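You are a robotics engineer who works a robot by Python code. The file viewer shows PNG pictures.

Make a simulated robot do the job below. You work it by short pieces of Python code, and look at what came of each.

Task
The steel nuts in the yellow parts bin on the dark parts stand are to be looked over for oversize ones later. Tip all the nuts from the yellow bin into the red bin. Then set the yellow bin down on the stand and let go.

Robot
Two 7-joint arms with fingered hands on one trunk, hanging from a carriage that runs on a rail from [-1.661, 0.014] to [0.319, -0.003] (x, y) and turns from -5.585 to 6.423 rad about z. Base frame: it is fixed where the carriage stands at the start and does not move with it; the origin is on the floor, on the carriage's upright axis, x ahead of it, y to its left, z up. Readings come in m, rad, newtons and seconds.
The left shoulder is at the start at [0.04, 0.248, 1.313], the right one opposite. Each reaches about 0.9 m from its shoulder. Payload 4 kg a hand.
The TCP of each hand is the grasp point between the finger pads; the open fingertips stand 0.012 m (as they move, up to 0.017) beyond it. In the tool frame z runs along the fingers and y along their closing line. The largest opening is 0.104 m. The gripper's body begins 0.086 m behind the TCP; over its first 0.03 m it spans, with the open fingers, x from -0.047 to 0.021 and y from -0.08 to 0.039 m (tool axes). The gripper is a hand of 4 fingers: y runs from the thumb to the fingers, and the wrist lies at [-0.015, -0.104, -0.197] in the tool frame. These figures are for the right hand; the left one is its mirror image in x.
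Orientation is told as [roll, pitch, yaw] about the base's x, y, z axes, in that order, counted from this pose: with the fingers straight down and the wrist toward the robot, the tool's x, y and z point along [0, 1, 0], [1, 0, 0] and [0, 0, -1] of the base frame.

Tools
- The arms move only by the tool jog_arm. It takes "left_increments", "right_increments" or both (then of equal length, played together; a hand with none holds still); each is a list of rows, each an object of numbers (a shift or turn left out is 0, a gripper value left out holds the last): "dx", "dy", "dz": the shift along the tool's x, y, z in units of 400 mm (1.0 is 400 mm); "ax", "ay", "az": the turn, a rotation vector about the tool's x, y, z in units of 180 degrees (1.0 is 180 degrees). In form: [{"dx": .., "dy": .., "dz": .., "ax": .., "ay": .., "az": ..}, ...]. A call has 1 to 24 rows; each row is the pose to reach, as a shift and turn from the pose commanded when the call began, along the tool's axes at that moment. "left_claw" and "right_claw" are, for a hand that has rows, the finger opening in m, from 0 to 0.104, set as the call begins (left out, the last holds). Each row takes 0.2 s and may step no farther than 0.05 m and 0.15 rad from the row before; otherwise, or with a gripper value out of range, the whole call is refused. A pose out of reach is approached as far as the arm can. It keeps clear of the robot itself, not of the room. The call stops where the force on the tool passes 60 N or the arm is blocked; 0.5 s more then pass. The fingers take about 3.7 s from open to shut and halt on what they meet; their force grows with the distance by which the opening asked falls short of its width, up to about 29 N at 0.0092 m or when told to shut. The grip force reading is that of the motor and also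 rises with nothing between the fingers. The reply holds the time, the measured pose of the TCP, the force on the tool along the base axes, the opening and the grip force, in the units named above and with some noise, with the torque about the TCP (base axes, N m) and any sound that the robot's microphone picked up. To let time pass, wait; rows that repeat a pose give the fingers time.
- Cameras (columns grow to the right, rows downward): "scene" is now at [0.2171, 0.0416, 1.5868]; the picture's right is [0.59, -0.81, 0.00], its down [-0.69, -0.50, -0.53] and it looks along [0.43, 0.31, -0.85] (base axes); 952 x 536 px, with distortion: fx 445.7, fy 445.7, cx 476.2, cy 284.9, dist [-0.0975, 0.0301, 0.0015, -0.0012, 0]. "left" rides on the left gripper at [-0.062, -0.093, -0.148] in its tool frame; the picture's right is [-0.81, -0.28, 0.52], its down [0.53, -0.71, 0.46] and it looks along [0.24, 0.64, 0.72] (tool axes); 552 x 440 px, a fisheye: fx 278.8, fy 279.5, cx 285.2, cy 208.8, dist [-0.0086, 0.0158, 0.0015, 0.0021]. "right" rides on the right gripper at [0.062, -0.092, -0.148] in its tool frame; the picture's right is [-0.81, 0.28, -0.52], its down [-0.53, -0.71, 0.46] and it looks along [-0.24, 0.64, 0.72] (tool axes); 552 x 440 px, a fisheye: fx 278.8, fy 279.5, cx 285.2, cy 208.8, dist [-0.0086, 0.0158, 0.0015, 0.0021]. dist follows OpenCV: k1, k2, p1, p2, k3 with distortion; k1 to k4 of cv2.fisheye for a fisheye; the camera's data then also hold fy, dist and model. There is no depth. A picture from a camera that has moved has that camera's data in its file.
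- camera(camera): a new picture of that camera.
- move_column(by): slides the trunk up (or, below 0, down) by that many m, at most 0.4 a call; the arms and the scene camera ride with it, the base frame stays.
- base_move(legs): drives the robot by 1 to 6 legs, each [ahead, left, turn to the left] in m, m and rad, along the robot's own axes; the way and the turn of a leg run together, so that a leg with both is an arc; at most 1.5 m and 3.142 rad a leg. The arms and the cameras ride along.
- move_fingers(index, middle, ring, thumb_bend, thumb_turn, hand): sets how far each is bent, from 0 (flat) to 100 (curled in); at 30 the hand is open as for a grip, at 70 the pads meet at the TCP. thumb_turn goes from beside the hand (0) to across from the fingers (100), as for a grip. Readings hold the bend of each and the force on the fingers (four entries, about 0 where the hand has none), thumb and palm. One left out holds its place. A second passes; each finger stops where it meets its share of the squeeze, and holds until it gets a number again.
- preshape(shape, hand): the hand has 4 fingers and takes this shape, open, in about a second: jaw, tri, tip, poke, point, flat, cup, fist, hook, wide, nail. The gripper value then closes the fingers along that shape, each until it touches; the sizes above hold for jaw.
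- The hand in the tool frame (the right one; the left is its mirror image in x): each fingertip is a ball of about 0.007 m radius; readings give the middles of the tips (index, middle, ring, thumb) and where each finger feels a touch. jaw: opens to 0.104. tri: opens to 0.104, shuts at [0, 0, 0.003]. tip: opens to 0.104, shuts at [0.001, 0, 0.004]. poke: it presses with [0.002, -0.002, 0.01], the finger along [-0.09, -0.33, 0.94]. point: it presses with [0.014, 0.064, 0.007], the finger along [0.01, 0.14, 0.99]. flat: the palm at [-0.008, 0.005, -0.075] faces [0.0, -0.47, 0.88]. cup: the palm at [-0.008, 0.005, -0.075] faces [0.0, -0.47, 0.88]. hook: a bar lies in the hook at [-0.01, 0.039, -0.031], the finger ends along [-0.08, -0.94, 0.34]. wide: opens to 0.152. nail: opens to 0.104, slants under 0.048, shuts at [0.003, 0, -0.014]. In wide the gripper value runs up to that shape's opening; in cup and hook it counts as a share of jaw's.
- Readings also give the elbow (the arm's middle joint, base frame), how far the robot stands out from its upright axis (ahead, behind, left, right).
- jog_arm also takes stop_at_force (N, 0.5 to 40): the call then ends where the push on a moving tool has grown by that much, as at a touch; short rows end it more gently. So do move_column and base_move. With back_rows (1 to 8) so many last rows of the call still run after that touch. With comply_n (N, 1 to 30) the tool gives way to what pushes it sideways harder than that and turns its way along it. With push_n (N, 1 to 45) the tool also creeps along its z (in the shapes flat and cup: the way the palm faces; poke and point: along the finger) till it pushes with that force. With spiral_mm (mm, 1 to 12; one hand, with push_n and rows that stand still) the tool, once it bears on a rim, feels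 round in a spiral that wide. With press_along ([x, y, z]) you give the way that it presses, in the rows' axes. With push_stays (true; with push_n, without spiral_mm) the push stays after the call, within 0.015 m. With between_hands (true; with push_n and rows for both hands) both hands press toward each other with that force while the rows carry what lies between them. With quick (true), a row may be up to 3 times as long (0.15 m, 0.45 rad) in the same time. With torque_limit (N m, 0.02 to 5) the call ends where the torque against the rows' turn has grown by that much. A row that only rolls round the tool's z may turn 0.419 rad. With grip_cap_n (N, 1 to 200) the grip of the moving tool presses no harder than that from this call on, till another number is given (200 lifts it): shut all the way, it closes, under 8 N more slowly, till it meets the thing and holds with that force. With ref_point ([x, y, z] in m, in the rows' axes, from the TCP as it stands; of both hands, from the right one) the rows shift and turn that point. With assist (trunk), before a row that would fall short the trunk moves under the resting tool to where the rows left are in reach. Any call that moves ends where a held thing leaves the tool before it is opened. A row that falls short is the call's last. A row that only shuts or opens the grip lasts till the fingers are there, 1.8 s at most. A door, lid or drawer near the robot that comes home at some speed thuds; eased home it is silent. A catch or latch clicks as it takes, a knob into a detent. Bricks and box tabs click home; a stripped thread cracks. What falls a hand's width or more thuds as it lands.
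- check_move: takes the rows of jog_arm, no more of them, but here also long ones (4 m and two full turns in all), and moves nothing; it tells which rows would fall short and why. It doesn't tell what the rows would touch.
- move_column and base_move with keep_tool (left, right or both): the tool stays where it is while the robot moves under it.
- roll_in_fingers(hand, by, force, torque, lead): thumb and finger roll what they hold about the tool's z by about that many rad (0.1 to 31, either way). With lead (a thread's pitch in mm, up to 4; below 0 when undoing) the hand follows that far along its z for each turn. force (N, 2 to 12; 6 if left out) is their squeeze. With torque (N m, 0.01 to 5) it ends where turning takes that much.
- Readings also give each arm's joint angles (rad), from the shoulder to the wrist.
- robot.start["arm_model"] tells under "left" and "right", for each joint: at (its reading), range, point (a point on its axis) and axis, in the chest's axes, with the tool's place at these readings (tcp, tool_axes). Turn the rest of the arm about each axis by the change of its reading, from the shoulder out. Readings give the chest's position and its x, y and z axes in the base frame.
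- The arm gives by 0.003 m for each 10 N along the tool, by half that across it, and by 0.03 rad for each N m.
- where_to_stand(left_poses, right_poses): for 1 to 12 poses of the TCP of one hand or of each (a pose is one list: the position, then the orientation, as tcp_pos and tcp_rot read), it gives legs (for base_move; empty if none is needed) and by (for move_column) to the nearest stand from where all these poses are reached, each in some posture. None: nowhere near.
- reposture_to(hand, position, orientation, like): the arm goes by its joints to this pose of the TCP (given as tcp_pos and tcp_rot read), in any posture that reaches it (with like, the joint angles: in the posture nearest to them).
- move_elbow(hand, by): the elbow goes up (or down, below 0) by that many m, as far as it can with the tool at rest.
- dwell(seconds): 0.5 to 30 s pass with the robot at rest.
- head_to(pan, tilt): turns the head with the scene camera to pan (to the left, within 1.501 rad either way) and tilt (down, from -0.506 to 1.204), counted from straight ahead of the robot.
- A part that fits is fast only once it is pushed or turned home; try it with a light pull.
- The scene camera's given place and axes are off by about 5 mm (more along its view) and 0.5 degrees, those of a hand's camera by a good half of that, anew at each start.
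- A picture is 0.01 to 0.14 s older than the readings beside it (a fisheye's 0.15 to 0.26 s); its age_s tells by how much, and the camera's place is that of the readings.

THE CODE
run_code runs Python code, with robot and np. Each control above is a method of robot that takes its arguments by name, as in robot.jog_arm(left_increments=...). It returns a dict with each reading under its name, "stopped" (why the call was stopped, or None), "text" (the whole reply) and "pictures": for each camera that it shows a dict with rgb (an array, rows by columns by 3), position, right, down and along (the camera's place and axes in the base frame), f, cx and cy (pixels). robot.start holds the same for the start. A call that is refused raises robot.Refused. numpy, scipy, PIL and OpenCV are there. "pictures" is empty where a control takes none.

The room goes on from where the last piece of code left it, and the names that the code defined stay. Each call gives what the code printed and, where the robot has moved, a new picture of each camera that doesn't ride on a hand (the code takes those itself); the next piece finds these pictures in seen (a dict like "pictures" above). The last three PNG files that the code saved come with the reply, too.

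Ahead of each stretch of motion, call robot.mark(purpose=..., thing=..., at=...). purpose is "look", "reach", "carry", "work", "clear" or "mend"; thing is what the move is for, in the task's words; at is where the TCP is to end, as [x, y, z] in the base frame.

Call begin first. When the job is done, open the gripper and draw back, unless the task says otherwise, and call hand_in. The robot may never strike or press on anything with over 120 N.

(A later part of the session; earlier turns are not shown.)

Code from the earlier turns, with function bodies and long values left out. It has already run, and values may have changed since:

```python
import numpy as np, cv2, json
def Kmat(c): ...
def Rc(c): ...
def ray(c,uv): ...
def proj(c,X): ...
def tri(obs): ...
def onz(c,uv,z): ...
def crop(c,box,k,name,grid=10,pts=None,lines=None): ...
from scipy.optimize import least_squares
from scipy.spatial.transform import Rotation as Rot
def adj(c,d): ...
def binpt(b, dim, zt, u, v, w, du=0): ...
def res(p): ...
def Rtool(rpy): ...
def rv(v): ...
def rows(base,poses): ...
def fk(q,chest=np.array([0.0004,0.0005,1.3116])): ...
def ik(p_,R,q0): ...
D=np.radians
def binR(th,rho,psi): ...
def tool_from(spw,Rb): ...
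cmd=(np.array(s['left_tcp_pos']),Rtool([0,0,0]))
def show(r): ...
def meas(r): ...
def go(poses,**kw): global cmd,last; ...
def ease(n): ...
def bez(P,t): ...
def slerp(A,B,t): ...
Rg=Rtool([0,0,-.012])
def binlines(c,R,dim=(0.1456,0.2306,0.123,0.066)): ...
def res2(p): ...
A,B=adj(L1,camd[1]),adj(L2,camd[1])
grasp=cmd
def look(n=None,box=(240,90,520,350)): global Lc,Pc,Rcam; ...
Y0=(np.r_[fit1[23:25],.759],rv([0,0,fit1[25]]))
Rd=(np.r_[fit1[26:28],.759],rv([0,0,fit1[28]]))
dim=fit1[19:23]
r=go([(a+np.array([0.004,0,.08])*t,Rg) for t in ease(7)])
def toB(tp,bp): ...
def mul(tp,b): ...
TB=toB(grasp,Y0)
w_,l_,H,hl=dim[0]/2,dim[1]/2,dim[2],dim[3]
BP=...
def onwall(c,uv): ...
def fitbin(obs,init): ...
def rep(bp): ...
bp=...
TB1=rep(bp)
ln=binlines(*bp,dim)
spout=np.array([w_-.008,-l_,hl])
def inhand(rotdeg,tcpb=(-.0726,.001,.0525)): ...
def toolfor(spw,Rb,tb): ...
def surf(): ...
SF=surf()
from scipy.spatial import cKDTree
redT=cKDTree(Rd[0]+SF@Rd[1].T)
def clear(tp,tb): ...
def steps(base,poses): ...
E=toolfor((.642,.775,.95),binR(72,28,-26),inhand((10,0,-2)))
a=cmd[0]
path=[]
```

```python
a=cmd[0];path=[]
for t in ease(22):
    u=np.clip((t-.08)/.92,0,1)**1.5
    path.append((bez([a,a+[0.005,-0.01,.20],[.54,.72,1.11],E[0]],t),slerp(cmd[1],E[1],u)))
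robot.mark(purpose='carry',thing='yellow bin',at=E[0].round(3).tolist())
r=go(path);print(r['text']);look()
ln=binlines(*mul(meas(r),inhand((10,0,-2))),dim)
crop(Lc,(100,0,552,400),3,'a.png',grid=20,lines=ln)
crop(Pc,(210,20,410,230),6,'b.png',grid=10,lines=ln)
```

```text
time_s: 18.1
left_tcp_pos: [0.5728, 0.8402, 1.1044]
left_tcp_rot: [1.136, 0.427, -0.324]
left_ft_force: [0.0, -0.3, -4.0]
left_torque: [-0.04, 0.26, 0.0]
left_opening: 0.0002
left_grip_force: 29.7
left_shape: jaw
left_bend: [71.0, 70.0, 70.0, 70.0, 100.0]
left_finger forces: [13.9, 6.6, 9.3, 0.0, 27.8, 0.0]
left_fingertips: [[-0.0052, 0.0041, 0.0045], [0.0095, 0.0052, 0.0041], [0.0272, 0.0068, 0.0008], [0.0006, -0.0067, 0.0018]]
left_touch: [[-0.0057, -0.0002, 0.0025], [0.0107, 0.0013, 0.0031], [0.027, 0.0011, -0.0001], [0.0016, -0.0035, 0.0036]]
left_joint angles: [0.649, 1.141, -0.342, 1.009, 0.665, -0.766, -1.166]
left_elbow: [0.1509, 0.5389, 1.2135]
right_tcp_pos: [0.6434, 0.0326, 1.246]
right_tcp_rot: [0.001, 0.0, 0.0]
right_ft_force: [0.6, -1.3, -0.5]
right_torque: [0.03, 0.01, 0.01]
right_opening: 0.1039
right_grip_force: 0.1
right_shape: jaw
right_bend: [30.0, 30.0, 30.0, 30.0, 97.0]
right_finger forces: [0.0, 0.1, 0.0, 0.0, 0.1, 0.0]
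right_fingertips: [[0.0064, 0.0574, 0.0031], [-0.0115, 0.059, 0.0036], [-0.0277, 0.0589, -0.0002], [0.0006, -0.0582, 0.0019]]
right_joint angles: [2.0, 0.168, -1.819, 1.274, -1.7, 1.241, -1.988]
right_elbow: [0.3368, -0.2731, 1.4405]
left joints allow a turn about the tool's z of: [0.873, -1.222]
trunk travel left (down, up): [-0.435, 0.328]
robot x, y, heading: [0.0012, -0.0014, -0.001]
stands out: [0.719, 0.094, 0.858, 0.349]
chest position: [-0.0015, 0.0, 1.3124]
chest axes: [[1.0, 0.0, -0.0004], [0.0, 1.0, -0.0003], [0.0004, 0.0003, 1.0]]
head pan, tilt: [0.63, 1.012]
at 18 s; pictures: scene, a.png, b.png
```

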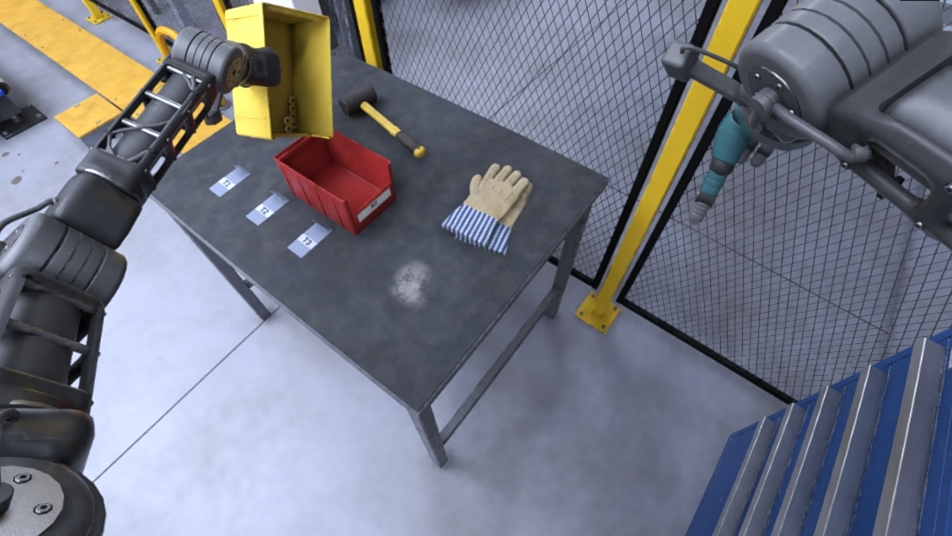

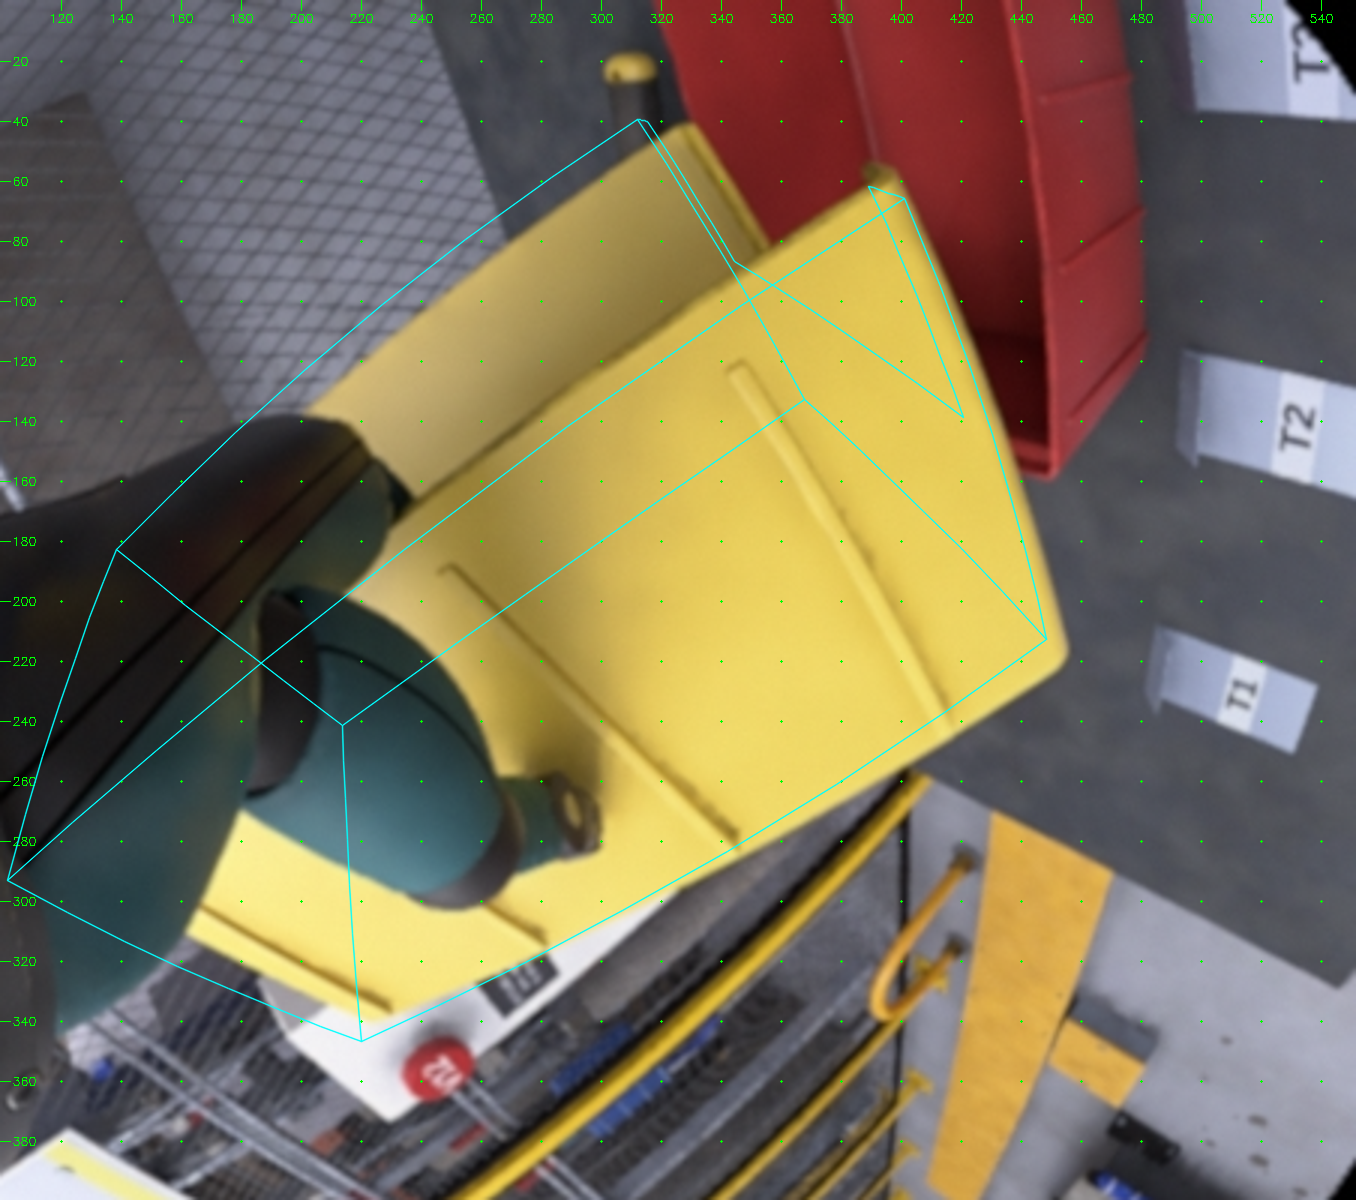

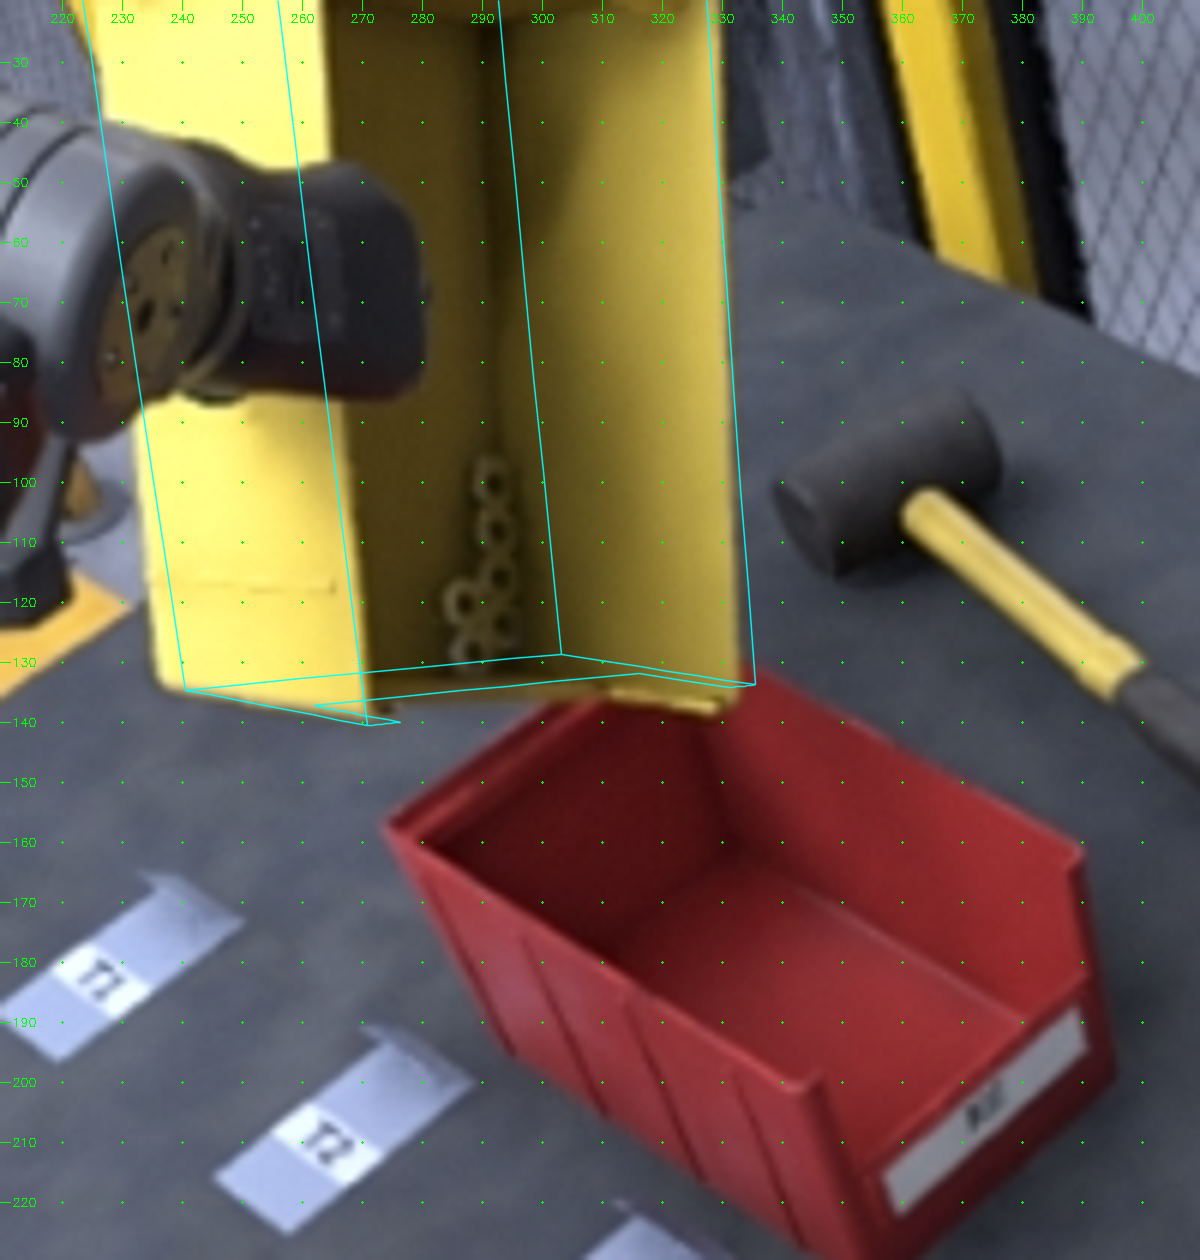

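```python
bp=fitbin([(Pc,'FFT',(332.5,137.5)),(Pc,'FNT',(271,139)),(Pc,'FNB',(236.5,134)),(Pc,'BFT',(329,17)),(Pc,'BNT',(263.5,3)),(Pc,'LF',(311,135.5)),(Lc,'FFT',(328,41)),(Lc,'FNT',(397,59)),(Lc,'FNB',(455,218)),(Lc,'r1',(249.5,190)),(Lc,'r2',(345,122.5))],mul(meas(r),inhand((10,0,-2))))
TB2=rep(bp)
ln=binlines(*bp,dim)+binlines(*Rd,dim)
crop(Lc,(280,0,552,260),4,'a.png',grid=20,lines=ln)
crop(Pc,(210,0,410,240),5,'b.png',grid=0,lines=ln)
print(tri([(Pc,(274,158)),(Lc,(450.5,157.5))]),Rd[0]+Rd[1]@BP['BNT'])
```

```text
res [-0.2  1.   0.9  1.4  0.3  0.8  0.2  2.8 -0.5  1.3  0.4  1.4 -0.4  1.3 -0.3 -0.5 -0.7  0.1 -2.1  0.6  1.   0.5]
bin [0.627  0.885  1.0485] rpy [70.8157 32.798  -2.7785] g in bin [ 0.5417 -0.7939 -0.2762]
   FFT [0.644 0.73  0.951]
   FNT [0.521 0.736 1.03 ]
   BFT [0.765 0.8   1.135]
   BNT [0.643 0.806 1.214]
   FNB [0.509 0.854 0.997]
   BNB [0.627 0.922 1.176]
   FFB [0.627 0.848 0.921]
   BFB [0.745 0.916 1.1  ]
   LF [0.627 0.782 0.942]
   LN [0.523 0.787 1.009]
   r1 [0.57  0.777 1.106]
   r2 [0.538 0.759 1.058]
in-hand rot (tool axes, deg) [15.9521 -1.8647  2.3517] tcp in bin [-0.074   0.0022  0.0509]
(array([0.5708, 0.8837, 0.8701]), [0.0007, 0.0007]) [0.5664 0.8712 0.8823]
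at 18 s; pictures: a.png, b.png
```

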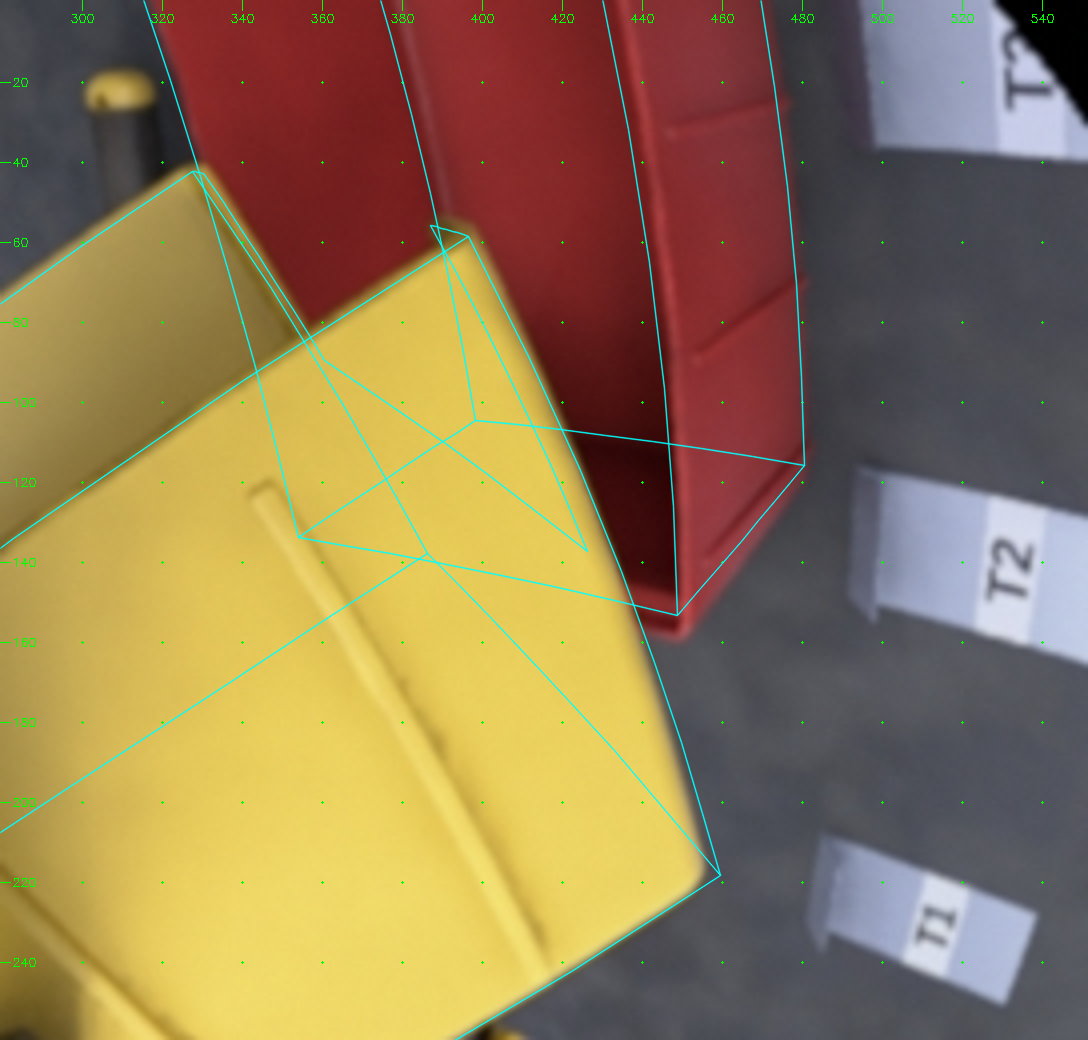

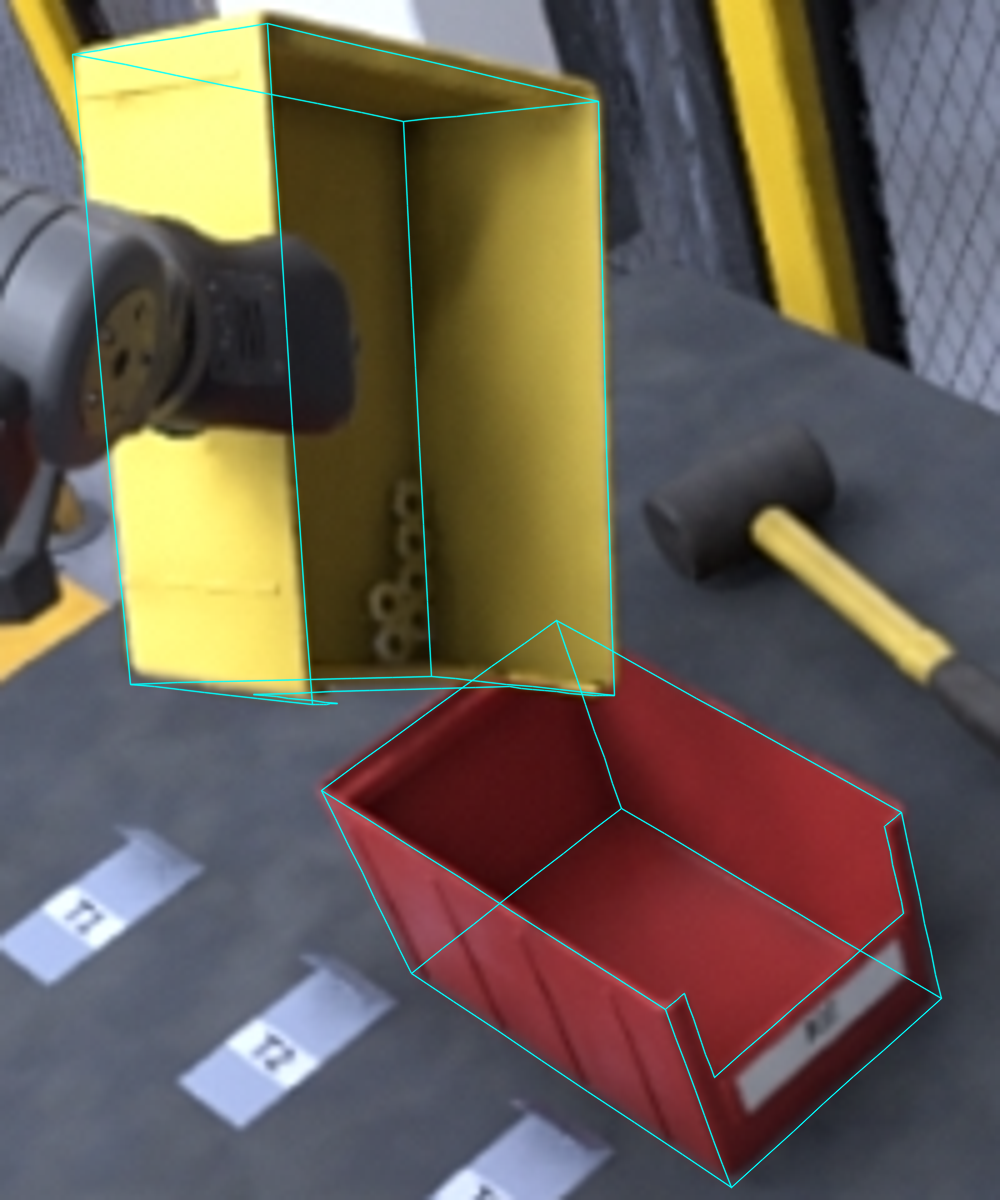

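```python
def seg(tb0,spE,RbE,tbE,n):
    b0=mul(cmd,tb0);sp0=b0[0]+b0[1]@spout;out=[]
    for t in ease(n):
        Rt=slerp(tb0[1],tbE[1],t);pin=(1-t)*(tb0[1].T@tb0[0])+t*(tbE[1].T@tbE[0])
        out.append(toolfor(sp0+(np.array(spE)-sp0)*(1-(1-t)**1.3),slerp(b0[1],RbE,t),(Rt@pin,Rt)))
    return out
tbE=inhand((14,-1.5,3.5),(-.074,.002,.051))
path=seg(TB2,(.639,.822,.905),binR(102,31,-31),tbE,13)
for tp in path[::2]:
    b=mul(tp,TB2);print(tp[0].round(3),(b[0]+b[1]@spout).round(3),(b[1].T@[0,0,-1]).round(2),[float(round(clear(tp,x),3)) for x in(TB2,tbE,inhand((0,0,8)))])
ck=robot.check_move(left_increments=rows(cmd,path+[toolfor((.639,.825,.895),binR(th,31,-33),inhand((x,-1,4))) for th,x in((120,10),(135,5))]))['text'];print(ck)
if min(clear(tp,x) for tp in path for x in (TB2,tbE))>.012 and 'every row' in robot.check_move(left_increments=rows(cmd,path))['text']:
    robot.mark(purpose='work',thing='nuts from the yellow bin into the red bin',at=path[-1][0].round(3).tolist())
    r=go(path);show(r);print([l for l in r['text'].split('\n') if not l.startswith(('left','right'))]);look()
    ln=binlines(*mul(meas(r),tbE),dim)
    crop(Lc,(100,0,552,400),3,'a.png',grid=20,lines=ln+binlines(*Rd,dim))
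    crop(Pc,(210,20,410,240),6,'b.png',grid=10,lines=ln)
```

```text
[0.574 0.839 1.103] [0.631 0.784 0.938] [ 0.54 -0.8  -0.25] [0.04, 0.042, 0.062]
[0.575 0.835 1.1  ] [0.633 0.792 0.932] [ 0.54 -0.82 -0.19] [0.035, 0.036, 0.056]
[0.577 0.83  1.096] [0.635 0.801 0.925] [ 0.53 -0.84 -0.1 ] [0.032, 0.031, 0.045]
[0.579 0.824 1.091] [0.638 0.81  0.918] [ 0.52 -0.85 -0.01] [0.031, 0.03, 0.034]
[0.58  0.817 1.085] [0.64  0.817 0.912] [ 0.51 -0.86  0.08] [0.03, 0.029, 0.027]
[0.58  0.809 1.08 ] [0.642 0.823 0.908] [ 0.49 -0.86  0.16] [0.029, 0.028, 0.022]
[0.58  0.803 1.077] [0.643 0.825 0.907] [ 0.48 -0.85  0.22] [0.03, 0.028, 0.022]
every row is in reach
left fingertips at the last pose, as now bent (base frame): [[0.579, 0.724, 1.025], [0.587, 0.715, 1.034], [0.595, 0.701, 1.042], [0.572, 0.716, 1.032]]
stopped: None
  time_s 21.1
  left_tcp_pos [0.5809, 0.8025, 1.0771]
  left_tcp_rot [1.695, 0.509, -0.167]
  left_ft_force [0.0, -0.1, -3.9]
  left_torque [-0.01, 0.26, -0.05]
  left_opening 0.0002
  left_grip_force 28.6
  left_shape jaw
  left_bend [71.0, 71.0, 71.0, 69.0, 100.0]
  left_finger forces [13.2, 7.3, 9.0, 0.1, 27.2, 0.1]
  left_fingertips [[-0.0045, 0.0031, 0.0032], [0.0112, 0.0047, 0.0034], [0.0276, 0.0045, -0.0006], [0.0023, -0.0077, 0.0037]]
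  left_touch [[-0.0052, -0.0011, 0.0036], [0.0117, -0.0001, 0.0043], [0.0275, 0.0015, -0.0001], [0.0007, -0.0045, 0.0027]]
  left_joint angles [0.304, 1.068, -0.257, 1.208, -0.237, -0.585, -0.635]
  left_elbow [0.1184, 0.5276, 1.1621]
  left joints allow a turn about the tool's z of [1.571, -0.349]
  chest position [-0.0015, -0.0001, 1.3124]
['time_s: 21.1', 'trunk travel left (down, up): [-0.435, 0.328]', 'robot x, y, heading: [0.0012, -0.0014, -0.001]', 'stands out: [0.719, 0.094, 0.819, 0.349]', 'chest position: [-0.0015, -0.0001, 1.3124]', 'chest axes: [[1.0, 0.0, -0.0005], [0.0, 1.0, -0.0005], [0.0005, 0.0005, 1.0]]', 'head pan, tilt: [0.63, 1.012]']
at 21 s; pictures: scene, a.png, b.png
```

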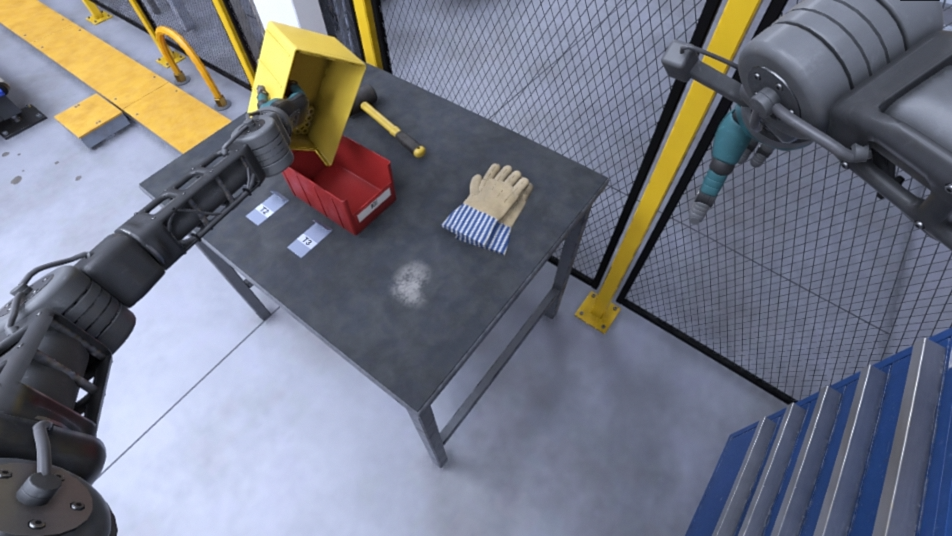

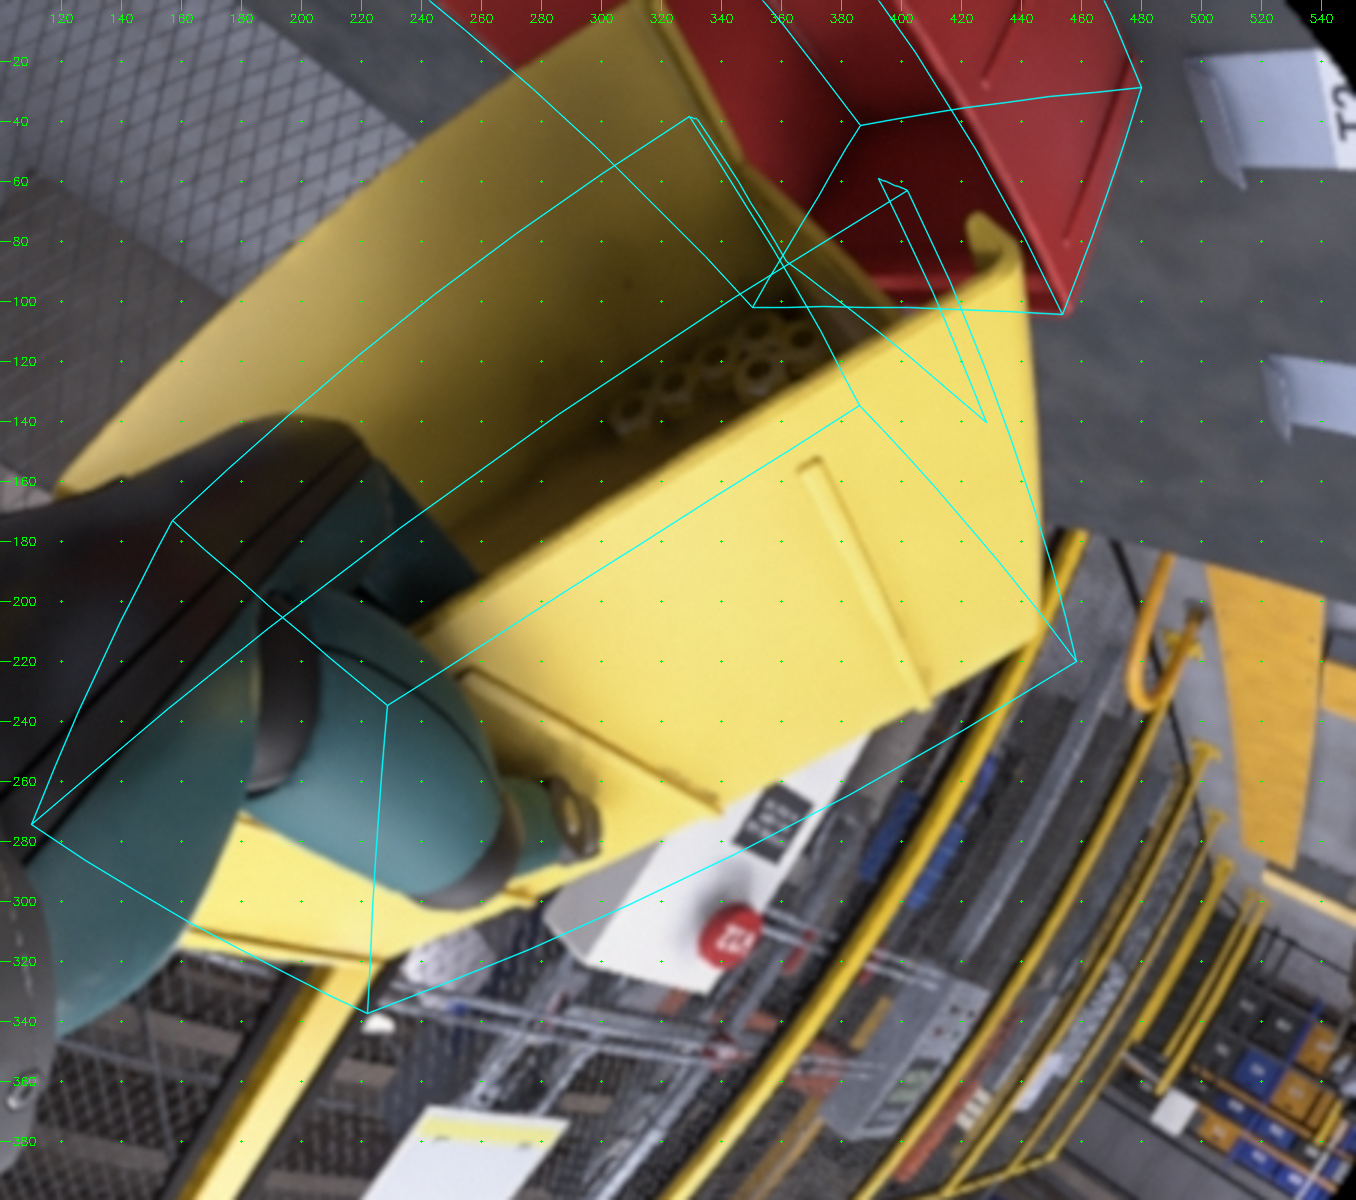

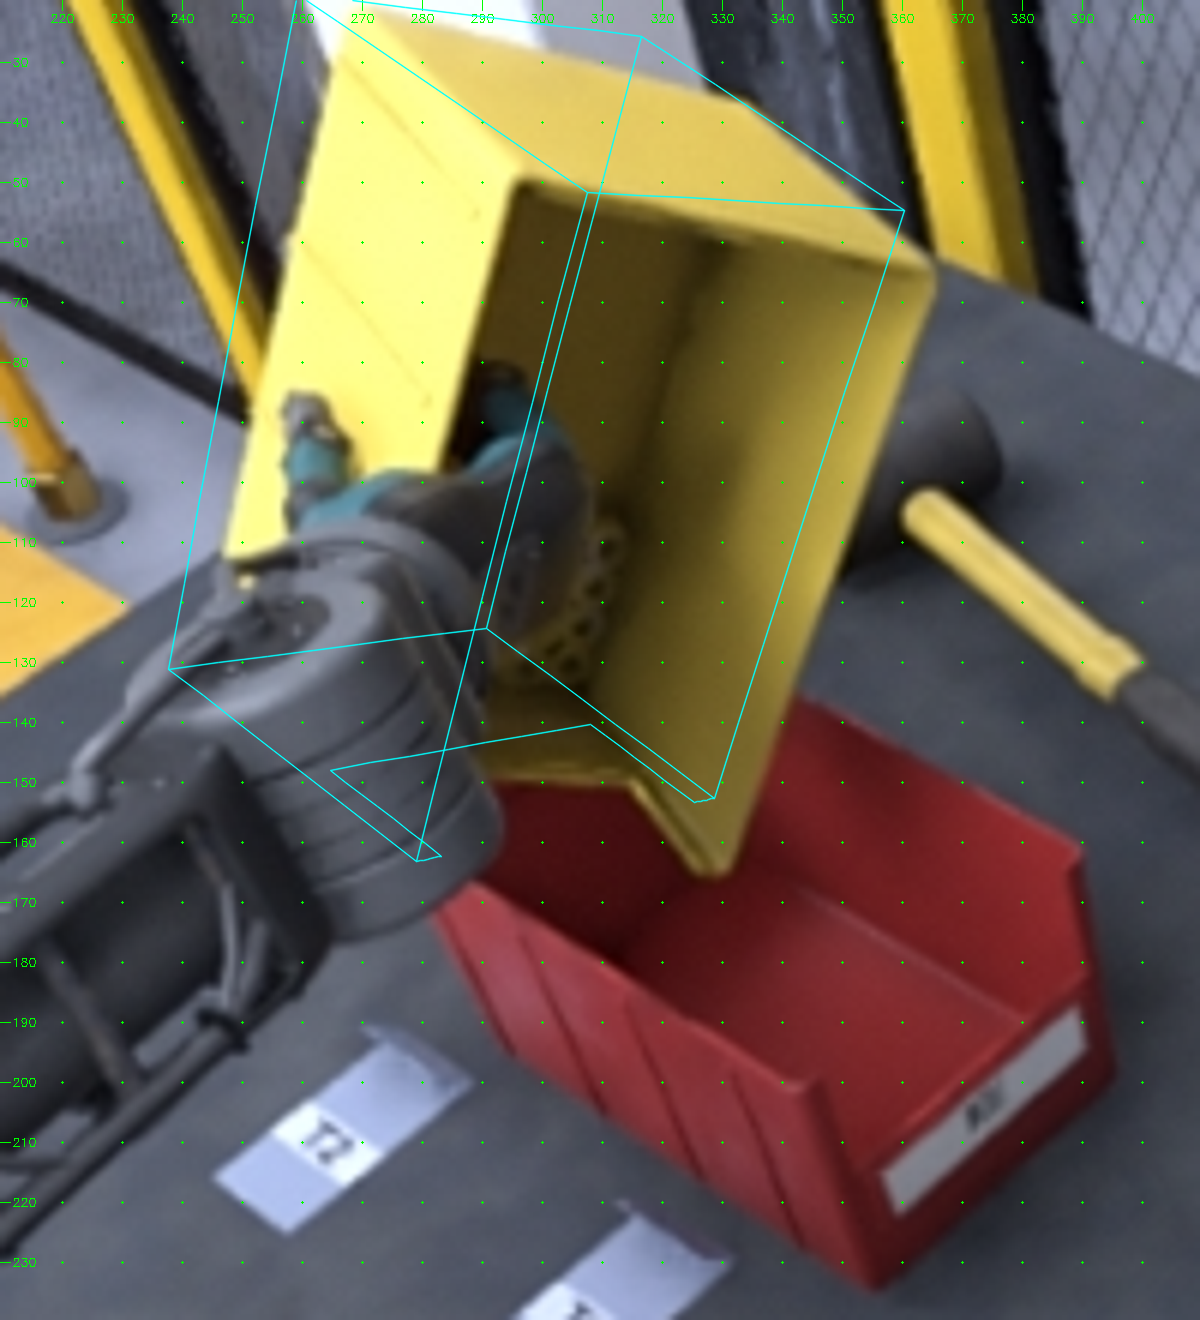

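```python
bp=fitbin([(Pc,'FFT',(330.5,165)),(Pc,'BFT',(365,65)),(Pc,'BNT',(295.5,49)),(Pc,'LF',(315.5,150)),(Pc,'BFB',(334,37)),(Lc,'LF',(348,55)),(Lc,'FNT',(438.5,84)),(Lc,'FNB',(446,212)),(Lc,'r1',(252,226)),(Lc,'r2',(369.5,155))],mul(meas(r),inhand((-5,0,3))))
TB3=rep(bp)
ln=binlines(*bp,dim)+binlines(*Rd,dim)
crop(Lc,(200,0,552,330),3,'a.png',grid=0,lines=ln)
crop(Pc,(210,0,410,240),5,'b.png',grid=0,lines=ln)
print(tri([(Pc,(274,158)),(Lc,(455,103))]),Rd[0]+Rd[1]@BP['BNT'])
```

```text
res [ 0.2 -0.   0.2  0.4  0.   1.9 -1.1  0.7 -1.6  0.8 -0.3  0.8 -0.2  0.3 -0.  -1.3 -0.3  0.2  0.1  0. ]
bin [0.6484 0.8367 1.0414] rpy [ 94.0977  33.1979 -12.7706] g in bin [ 0.5475 -0.8346  0.0598]
   FFT [0.616 0.726 0.898]
   FNT [0.497 0.753 0.978]
   BFT [0.736 0.682 1.09 ]
   BNT [0.617 0.709 1.17 ]
   FNB [0.533 0.871 0.986]
   BNB [0.649 0.828 1.174]
   FFB [0.647 0.845 0.909]
   BFB [0.764 0.802 1.097]
   LF [0.622 0.781 0.907]
   LN [0.52  0.804 0.975]
   r1 [0.55  0.747 1.062]
   r2 [0.519 0.759 1.011]
in-hand rot (tool axes, deg) [-3.1197 -1.3617  3.6301] tcp in bin [-0.0683  0.0015  0.0483]
(array([0.5672, 0.8734, 0.8785]), [0.0001, 0.0001]) [0.5664 0.8712 0.8823]
at 21 s; pictures: a.png, b.png
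```

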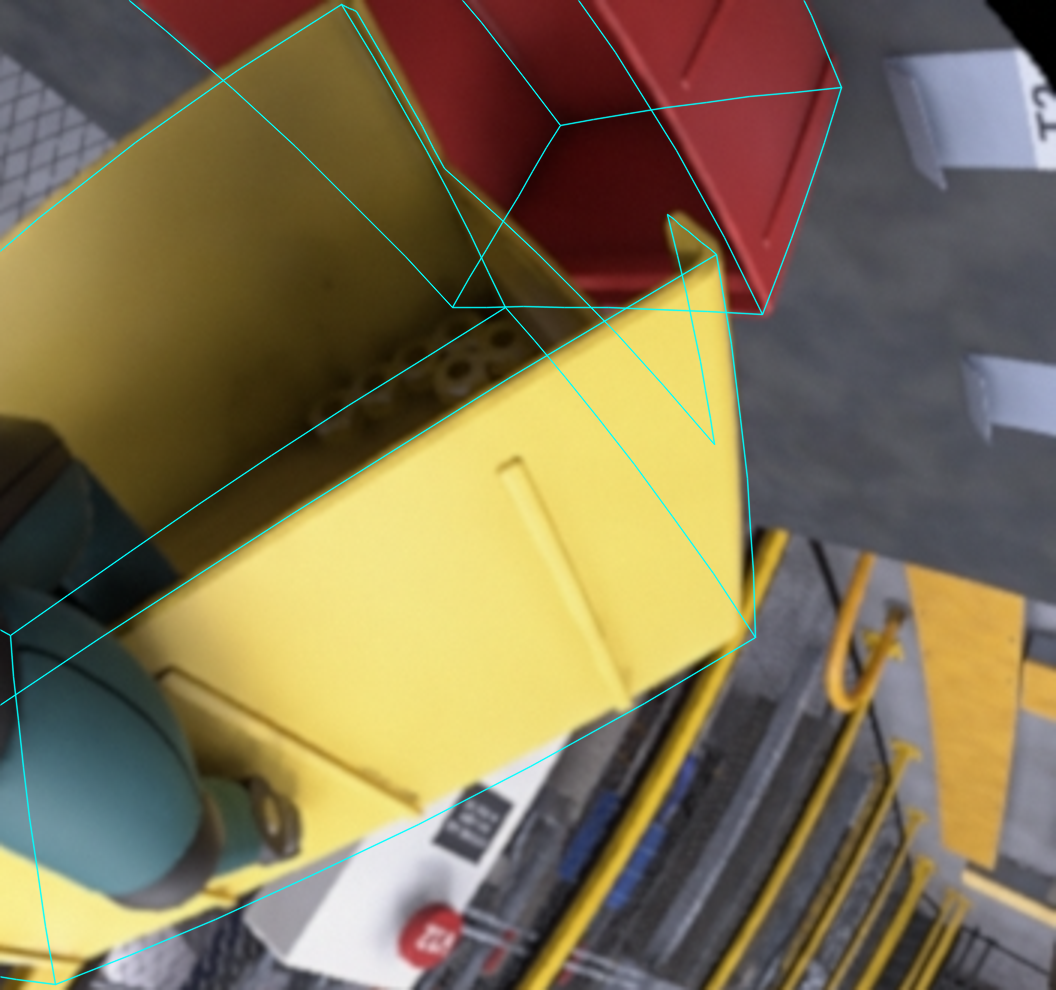

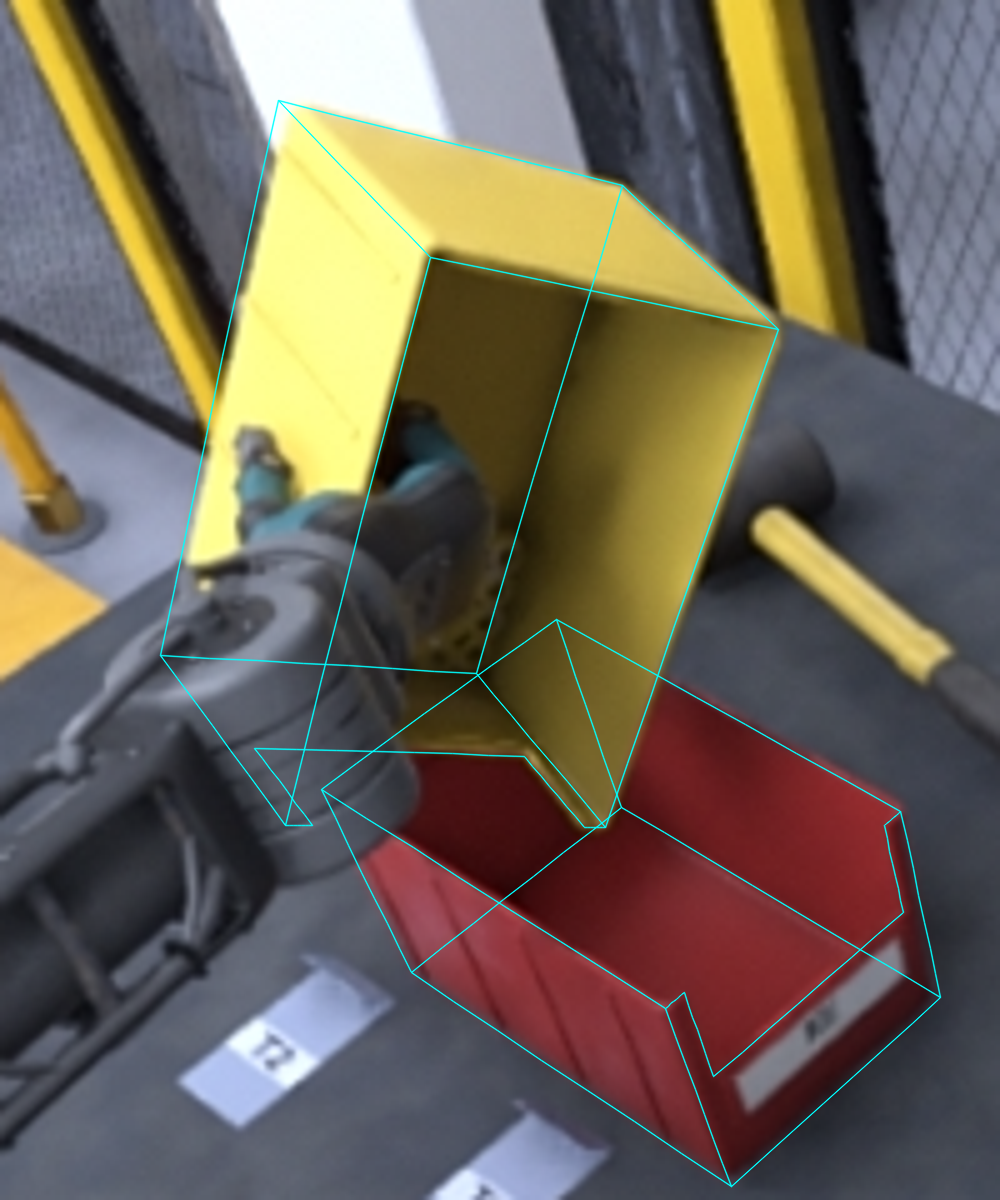

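```python
pin=(-.069,.0015,.049)
for rho,hd in((31,-5),(31,-12),(27,-12)):
  print('---',rho,hd)
  key=[toolfor(sp,binR(th,rho,-rho+hd),inhand((x,-1.5,4),pin)) for th,x,sp in((100,-8,(.643,.815,.905)),(108,-12,(.647,.825,.90)),(120,-15,(.647,.825,.895)),(130,-17,(.647,.82,.89)),(140,-18,(.647,.815,.895)))]
  q=np.array(r['left_joint angles'])
  for tp in key:
    q,e=ik(*tp,q);P=fk(q)[2]
    print(tp[0].round(3),q.round(2),round(e,3),'wr',P[5].round(3),'cam',(tp[0]+tp[1]@[-.062,-.093,-.148]).round(3),[float(round(clear(tp,inhand((x,-1.5,4),pin)),3)) for x in(-3,-12,-22)])
  print(robot.check_move(left_increments=rows(cmd,key))['text'])
```

```text
--- 31 -5
[0.588 0.81  1.075] [ 0.53  0.87 -0.36  0.96 -0.7  -0.77 -0.39] 0.0 wr [0.505 0.602 1.08 ] cam [0.481 0.668 1.021] [0.029, 0.027, 0.03]
[0.59  0.796 1.067] [ 0.63  0.79 -0.5   0.78 -1.01 -0.87 -0.14] 0.0 wr [0.52  0.586 1.034] cam [0.493 0.66  0.986] [0.028, 0.027, 0.024]
[0.587 0.762 1.051] [ 0.77  0.64 -0.72  0.42 -1.3  -1.06  0.16] 0.001 wr [0.528 0.563 0.968] cam [0.499 0.645 0.937] [0.03, 0.03, 0.029]
[0.584 0.731 1.032] [ 0.82  0.52 -0.84  0.18 -1.41 -1.2   0.31] 0.168 wr [0.517 0.542 0.927] cam [0.504 0.636 0.895] [0.027, 0.03, 0.034]
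[0.582 0.703 1.019] [ 0.78  0.5  -0.9   0.18 -1.45 -1.32  0.31] 0.35 wr [0.502 0.527 0.899] cam [0.507 0.633 0.864] [0.021, 0.027, 0.026]
left hand would fall short: row 4, 5 (row 4: the arm is stretched; short by 0.032 m and 0.175 rad; the last pose is in reach with the trunk moved by -0.1 m; with assist the robot looks for a place from which the rows are in reach)
left fingertips at the last pose, as now bent (base frame): [[0.583, 0.709, 1.018], [0.591, 0.699, 1.028], [0.598, 0.684, 1.034], [0.576, 0.699, 1.023]]
--- 31 -12
[0.587 0.816 1.075] [ 0.44  0.92 -0.3   1.02 -0.7  -0.63 -0.36] 0.0 wr [0.48 0.62 1.08] cam [0.464 0.689 1.021] [0.03, 0.027, 0.032]
[0.586 0.803 1.067] [ 0.51  0.85 -0.42  0.88 -1.05 -0.76 -0.09] 0.0 wr [0.492 0.603 1.034] cam [0.474 0.68  0.986] [0.028, 0.028, 0.025]
[0.579 0.77  1.051] [ 0.6   0.75 -0.61  0.65 -1.36 -0.99  0.18] 0.001 wr [0.497 0.58  0.968] cam [0.478 0.665 0.937] [0.031, 0.031, 0.029]
[0.574 0.74  1.032] [ 0.78  0.55 -0.8   0.19 -1.54 -1.18  0.45] 0.067 wr [0.495 0.562 0.918] cam [0.483 0.655 0.895] [0.033, 0.036, 0.035]
[0.569 0.712 1.019] [ 0.74  0.53 -0.86  0.18 -1.57 -1.32  0.44] 0.253 wr [0.481 0.547 0.89 ] cam [0.486 0.652 0.864] [0.028, 0.034, 0.038]
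left hand would fall short: row 4, 5 (row 4: the arm is stretched; short by 0.014 m and 0.07 rad; the last pose is in reach with the trunk moved by -0.2 m; with assist the robot looks for a place from which the rows are in reach)
left fingertips at the last pose, as now bent (base frame): [[0.57, 0.718, 1.018], [0.577, 0.706, 1.028], [0.583, 0.691, 1.034], [0.562, 0.709, 1.023]]
--- 27 -12
[0.576 0.82  1.071] [ 0.38  0.94 -0.27  1.04 -0.77 -0.62 -0.22] 0.001 wr [0.466 0.625 1.072] cam [0.455 0.693 1.011] [0.03, 0.028, 0.032]
[0.575 0.807 1.063] [ 0.46  0.87 -0.39  0.91 -1.11 -0.76  0.03] 0.0 wr [0.479 0.609 1.026] cam [0.466 0.685 0.976] [0.029, 0.028, 0.026]
[0.568 0.775 1.048] [ 0.56  0.76 -0.57  0.68 -1.4  -1.    0.27] 0.001 wr [0.484 0.586 0.962] cam [0.471 0.671 0.929] [0.031, 0.032, 0.03]
[0.563 0.745 1.029] [ 0.76  0.56 -0.77  0.19 -1.59 -1.2   0.54] 0.055 wr [0.485 0.57  0.911] cam [0.475 0.662 0.888] [0.033, 0.037, 0.034]
[0.558 0.717 1.016] [ 0.72  0.54 -0.82  0.18 -1.61 -1.34  0.53] 0.241 wr [0.471 0.554 0.885] cam [0.479 0.66  0.859] [0.03, 0.039, 0.035]
left hand would fall short: row 4, 5 (row 4: the arm is stretched; short by 0.011 m and 0.052 rad; the last pose is in reach with the trunk moved by -0.2 m; with assist the robot looks for a place from which the rows are in reach)
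left fingertips at the last pose, as now bent (base frame): [[0.56, 0.723, 1.016], [0.566, 0.712, 1.025], [0.57, 0.696, 1.032], [0.551, 0.715, 1.02]]
at 21 s; pictures: scene
```

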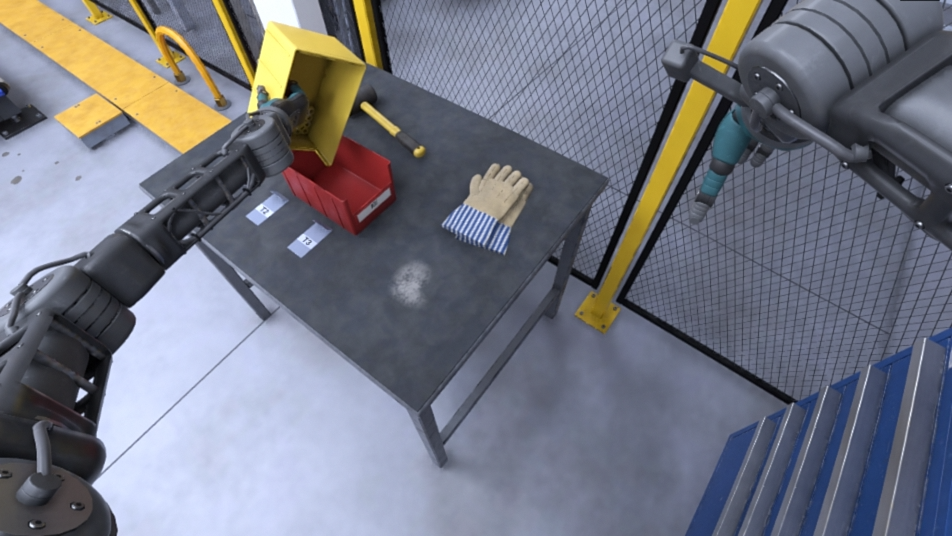

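```python
def seg(tb0,spE,RbE,tbE,n,k=1.3,kr=1):
    b0=mul(cmd,tb0);sp0=b0[0]+b0[1]@spout;out=[]
    for t in ease(n):
        Rt=slerp(tb0[1],tbE[1],t);pn=(1-t)*(tb0[1].T@tb0[0])+t*(tbE[1].T@tbE[0])
        out.append(toolfor(sp0+(np.array(spE)-sp0)*(1-(1-t)**k),slerp(b0[1],RbE,t**kr),(Rt@pn,Rt)))
    return out
def extra(r): print([l for l in r['text'].split('\n') if not l.startswith(('left','right','trunk','robot','stands','chest','head'))])
tbE=inhand((-11,-1.5,4),pin)
path=seg(TB3,(.645,.822,.899),binR(110,31,-37),tbE,12,k=2.2,kr=1.4)
for tp in path[::2]:
    b=mul(tp,TB3);print(tp[0].round(3),(b[0]+b[1]@spout).round(3),(b[1].T@[0,0,-1]).round(2),[float(round(clear(tp,x),3)) for x in(TB3,tbE,inhand((-22,0,6),pin))])
robot.mark(purpose='work',thing='nuts from the yellow bin into the red bin',at=path[-1][0].round(3).tolist())
r=go(path);show(r);extra(r);look()
ln=binlines(*mul(meas(r),tbE),dim)
crop(Lc,(100,0,552,400),3,'a.png',grid=20,lines=ln)
crop(Pc,(220,40,420,250),6,'b.png',grid=10,lines=ln)
```

```text
[0.582 0.807 1.077] [0.626 0.787 0.905] [ 0.55 -0.83  0.07] [0.029, 0.04, 0.026]
[0.587 0.813 1.075] [0.633 0.801 0.903] [ 0.54 -0.83  0.11] [0.024, 0.029, 0.028]
[0.59  0.815 1.073] [0.64  0.815 0.902] [ 0.53 -0.83  0.17] [0.025, 0.022, 0.031]
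[0.59  0.811 1.071] [0.646 0.827 0.902] [ 0.5  -0.83  0.24] [0.026, 0.023, 0.022]
[0.589 0.802 1.068] [0.648 0.834 0.903] [ 0.47 -0.82  0.32] [0.027, 0.026, 0.02]
[0.587 0.792 1.066] [0.649 0.837 0.904] [ 0.44 -0.81  0.38] [0.029, 0.028, 0.022]
stopped: None
  time_s 24.5
  left_tcp_pos [0.5868, 0.7875, 1.0635]
  left_tcp_rot [2.062, 0.356, 0.248]
  left_ft_force [-0.4, 0.3, -3.0]
  left_torque [-0.08, 0.22, -0.02]
  left_opening 0.0002
  left_grip_force 29.0
  left_shape jaw
  left_bend [71.0, 71.0, 71.0, 69.0, 100.0]
  left_finger forces [14.2, 7.2, 8.2, 0.0, 28.3, 0.0]
  left_fingertips [[-0.0087, 0.0031, 0.0038], [0.0112, 0.0047, 0.0034], [0.028, 0.0042, -0.0002], [0.001, -0.0075, 0.003]]
  left_touch [[-0.0097, -0.0012, 0.0035], [0.0113, 0.0006, 0.0043], [0.0279, 0.0002, 0.0002], [0.0002, -0.0037, 0.0017]]
  left_joint angles [0.543, 0.749, -0.335, 0.829, -1.15, -0.822, -0.154]
  left_elbow [0.1905, 0.4617, 1.1192]
  left joints allow a turn about the tool's z of [0.873, -0.524]
  chest position [-0.0014, 0.0, 1.3124]
  heard thud, thud, thud, thud
['time_s: 24.5', 'heard: thud, thud, thud, thud']
at 25 s; pictures: scene, a.png, b.png
```

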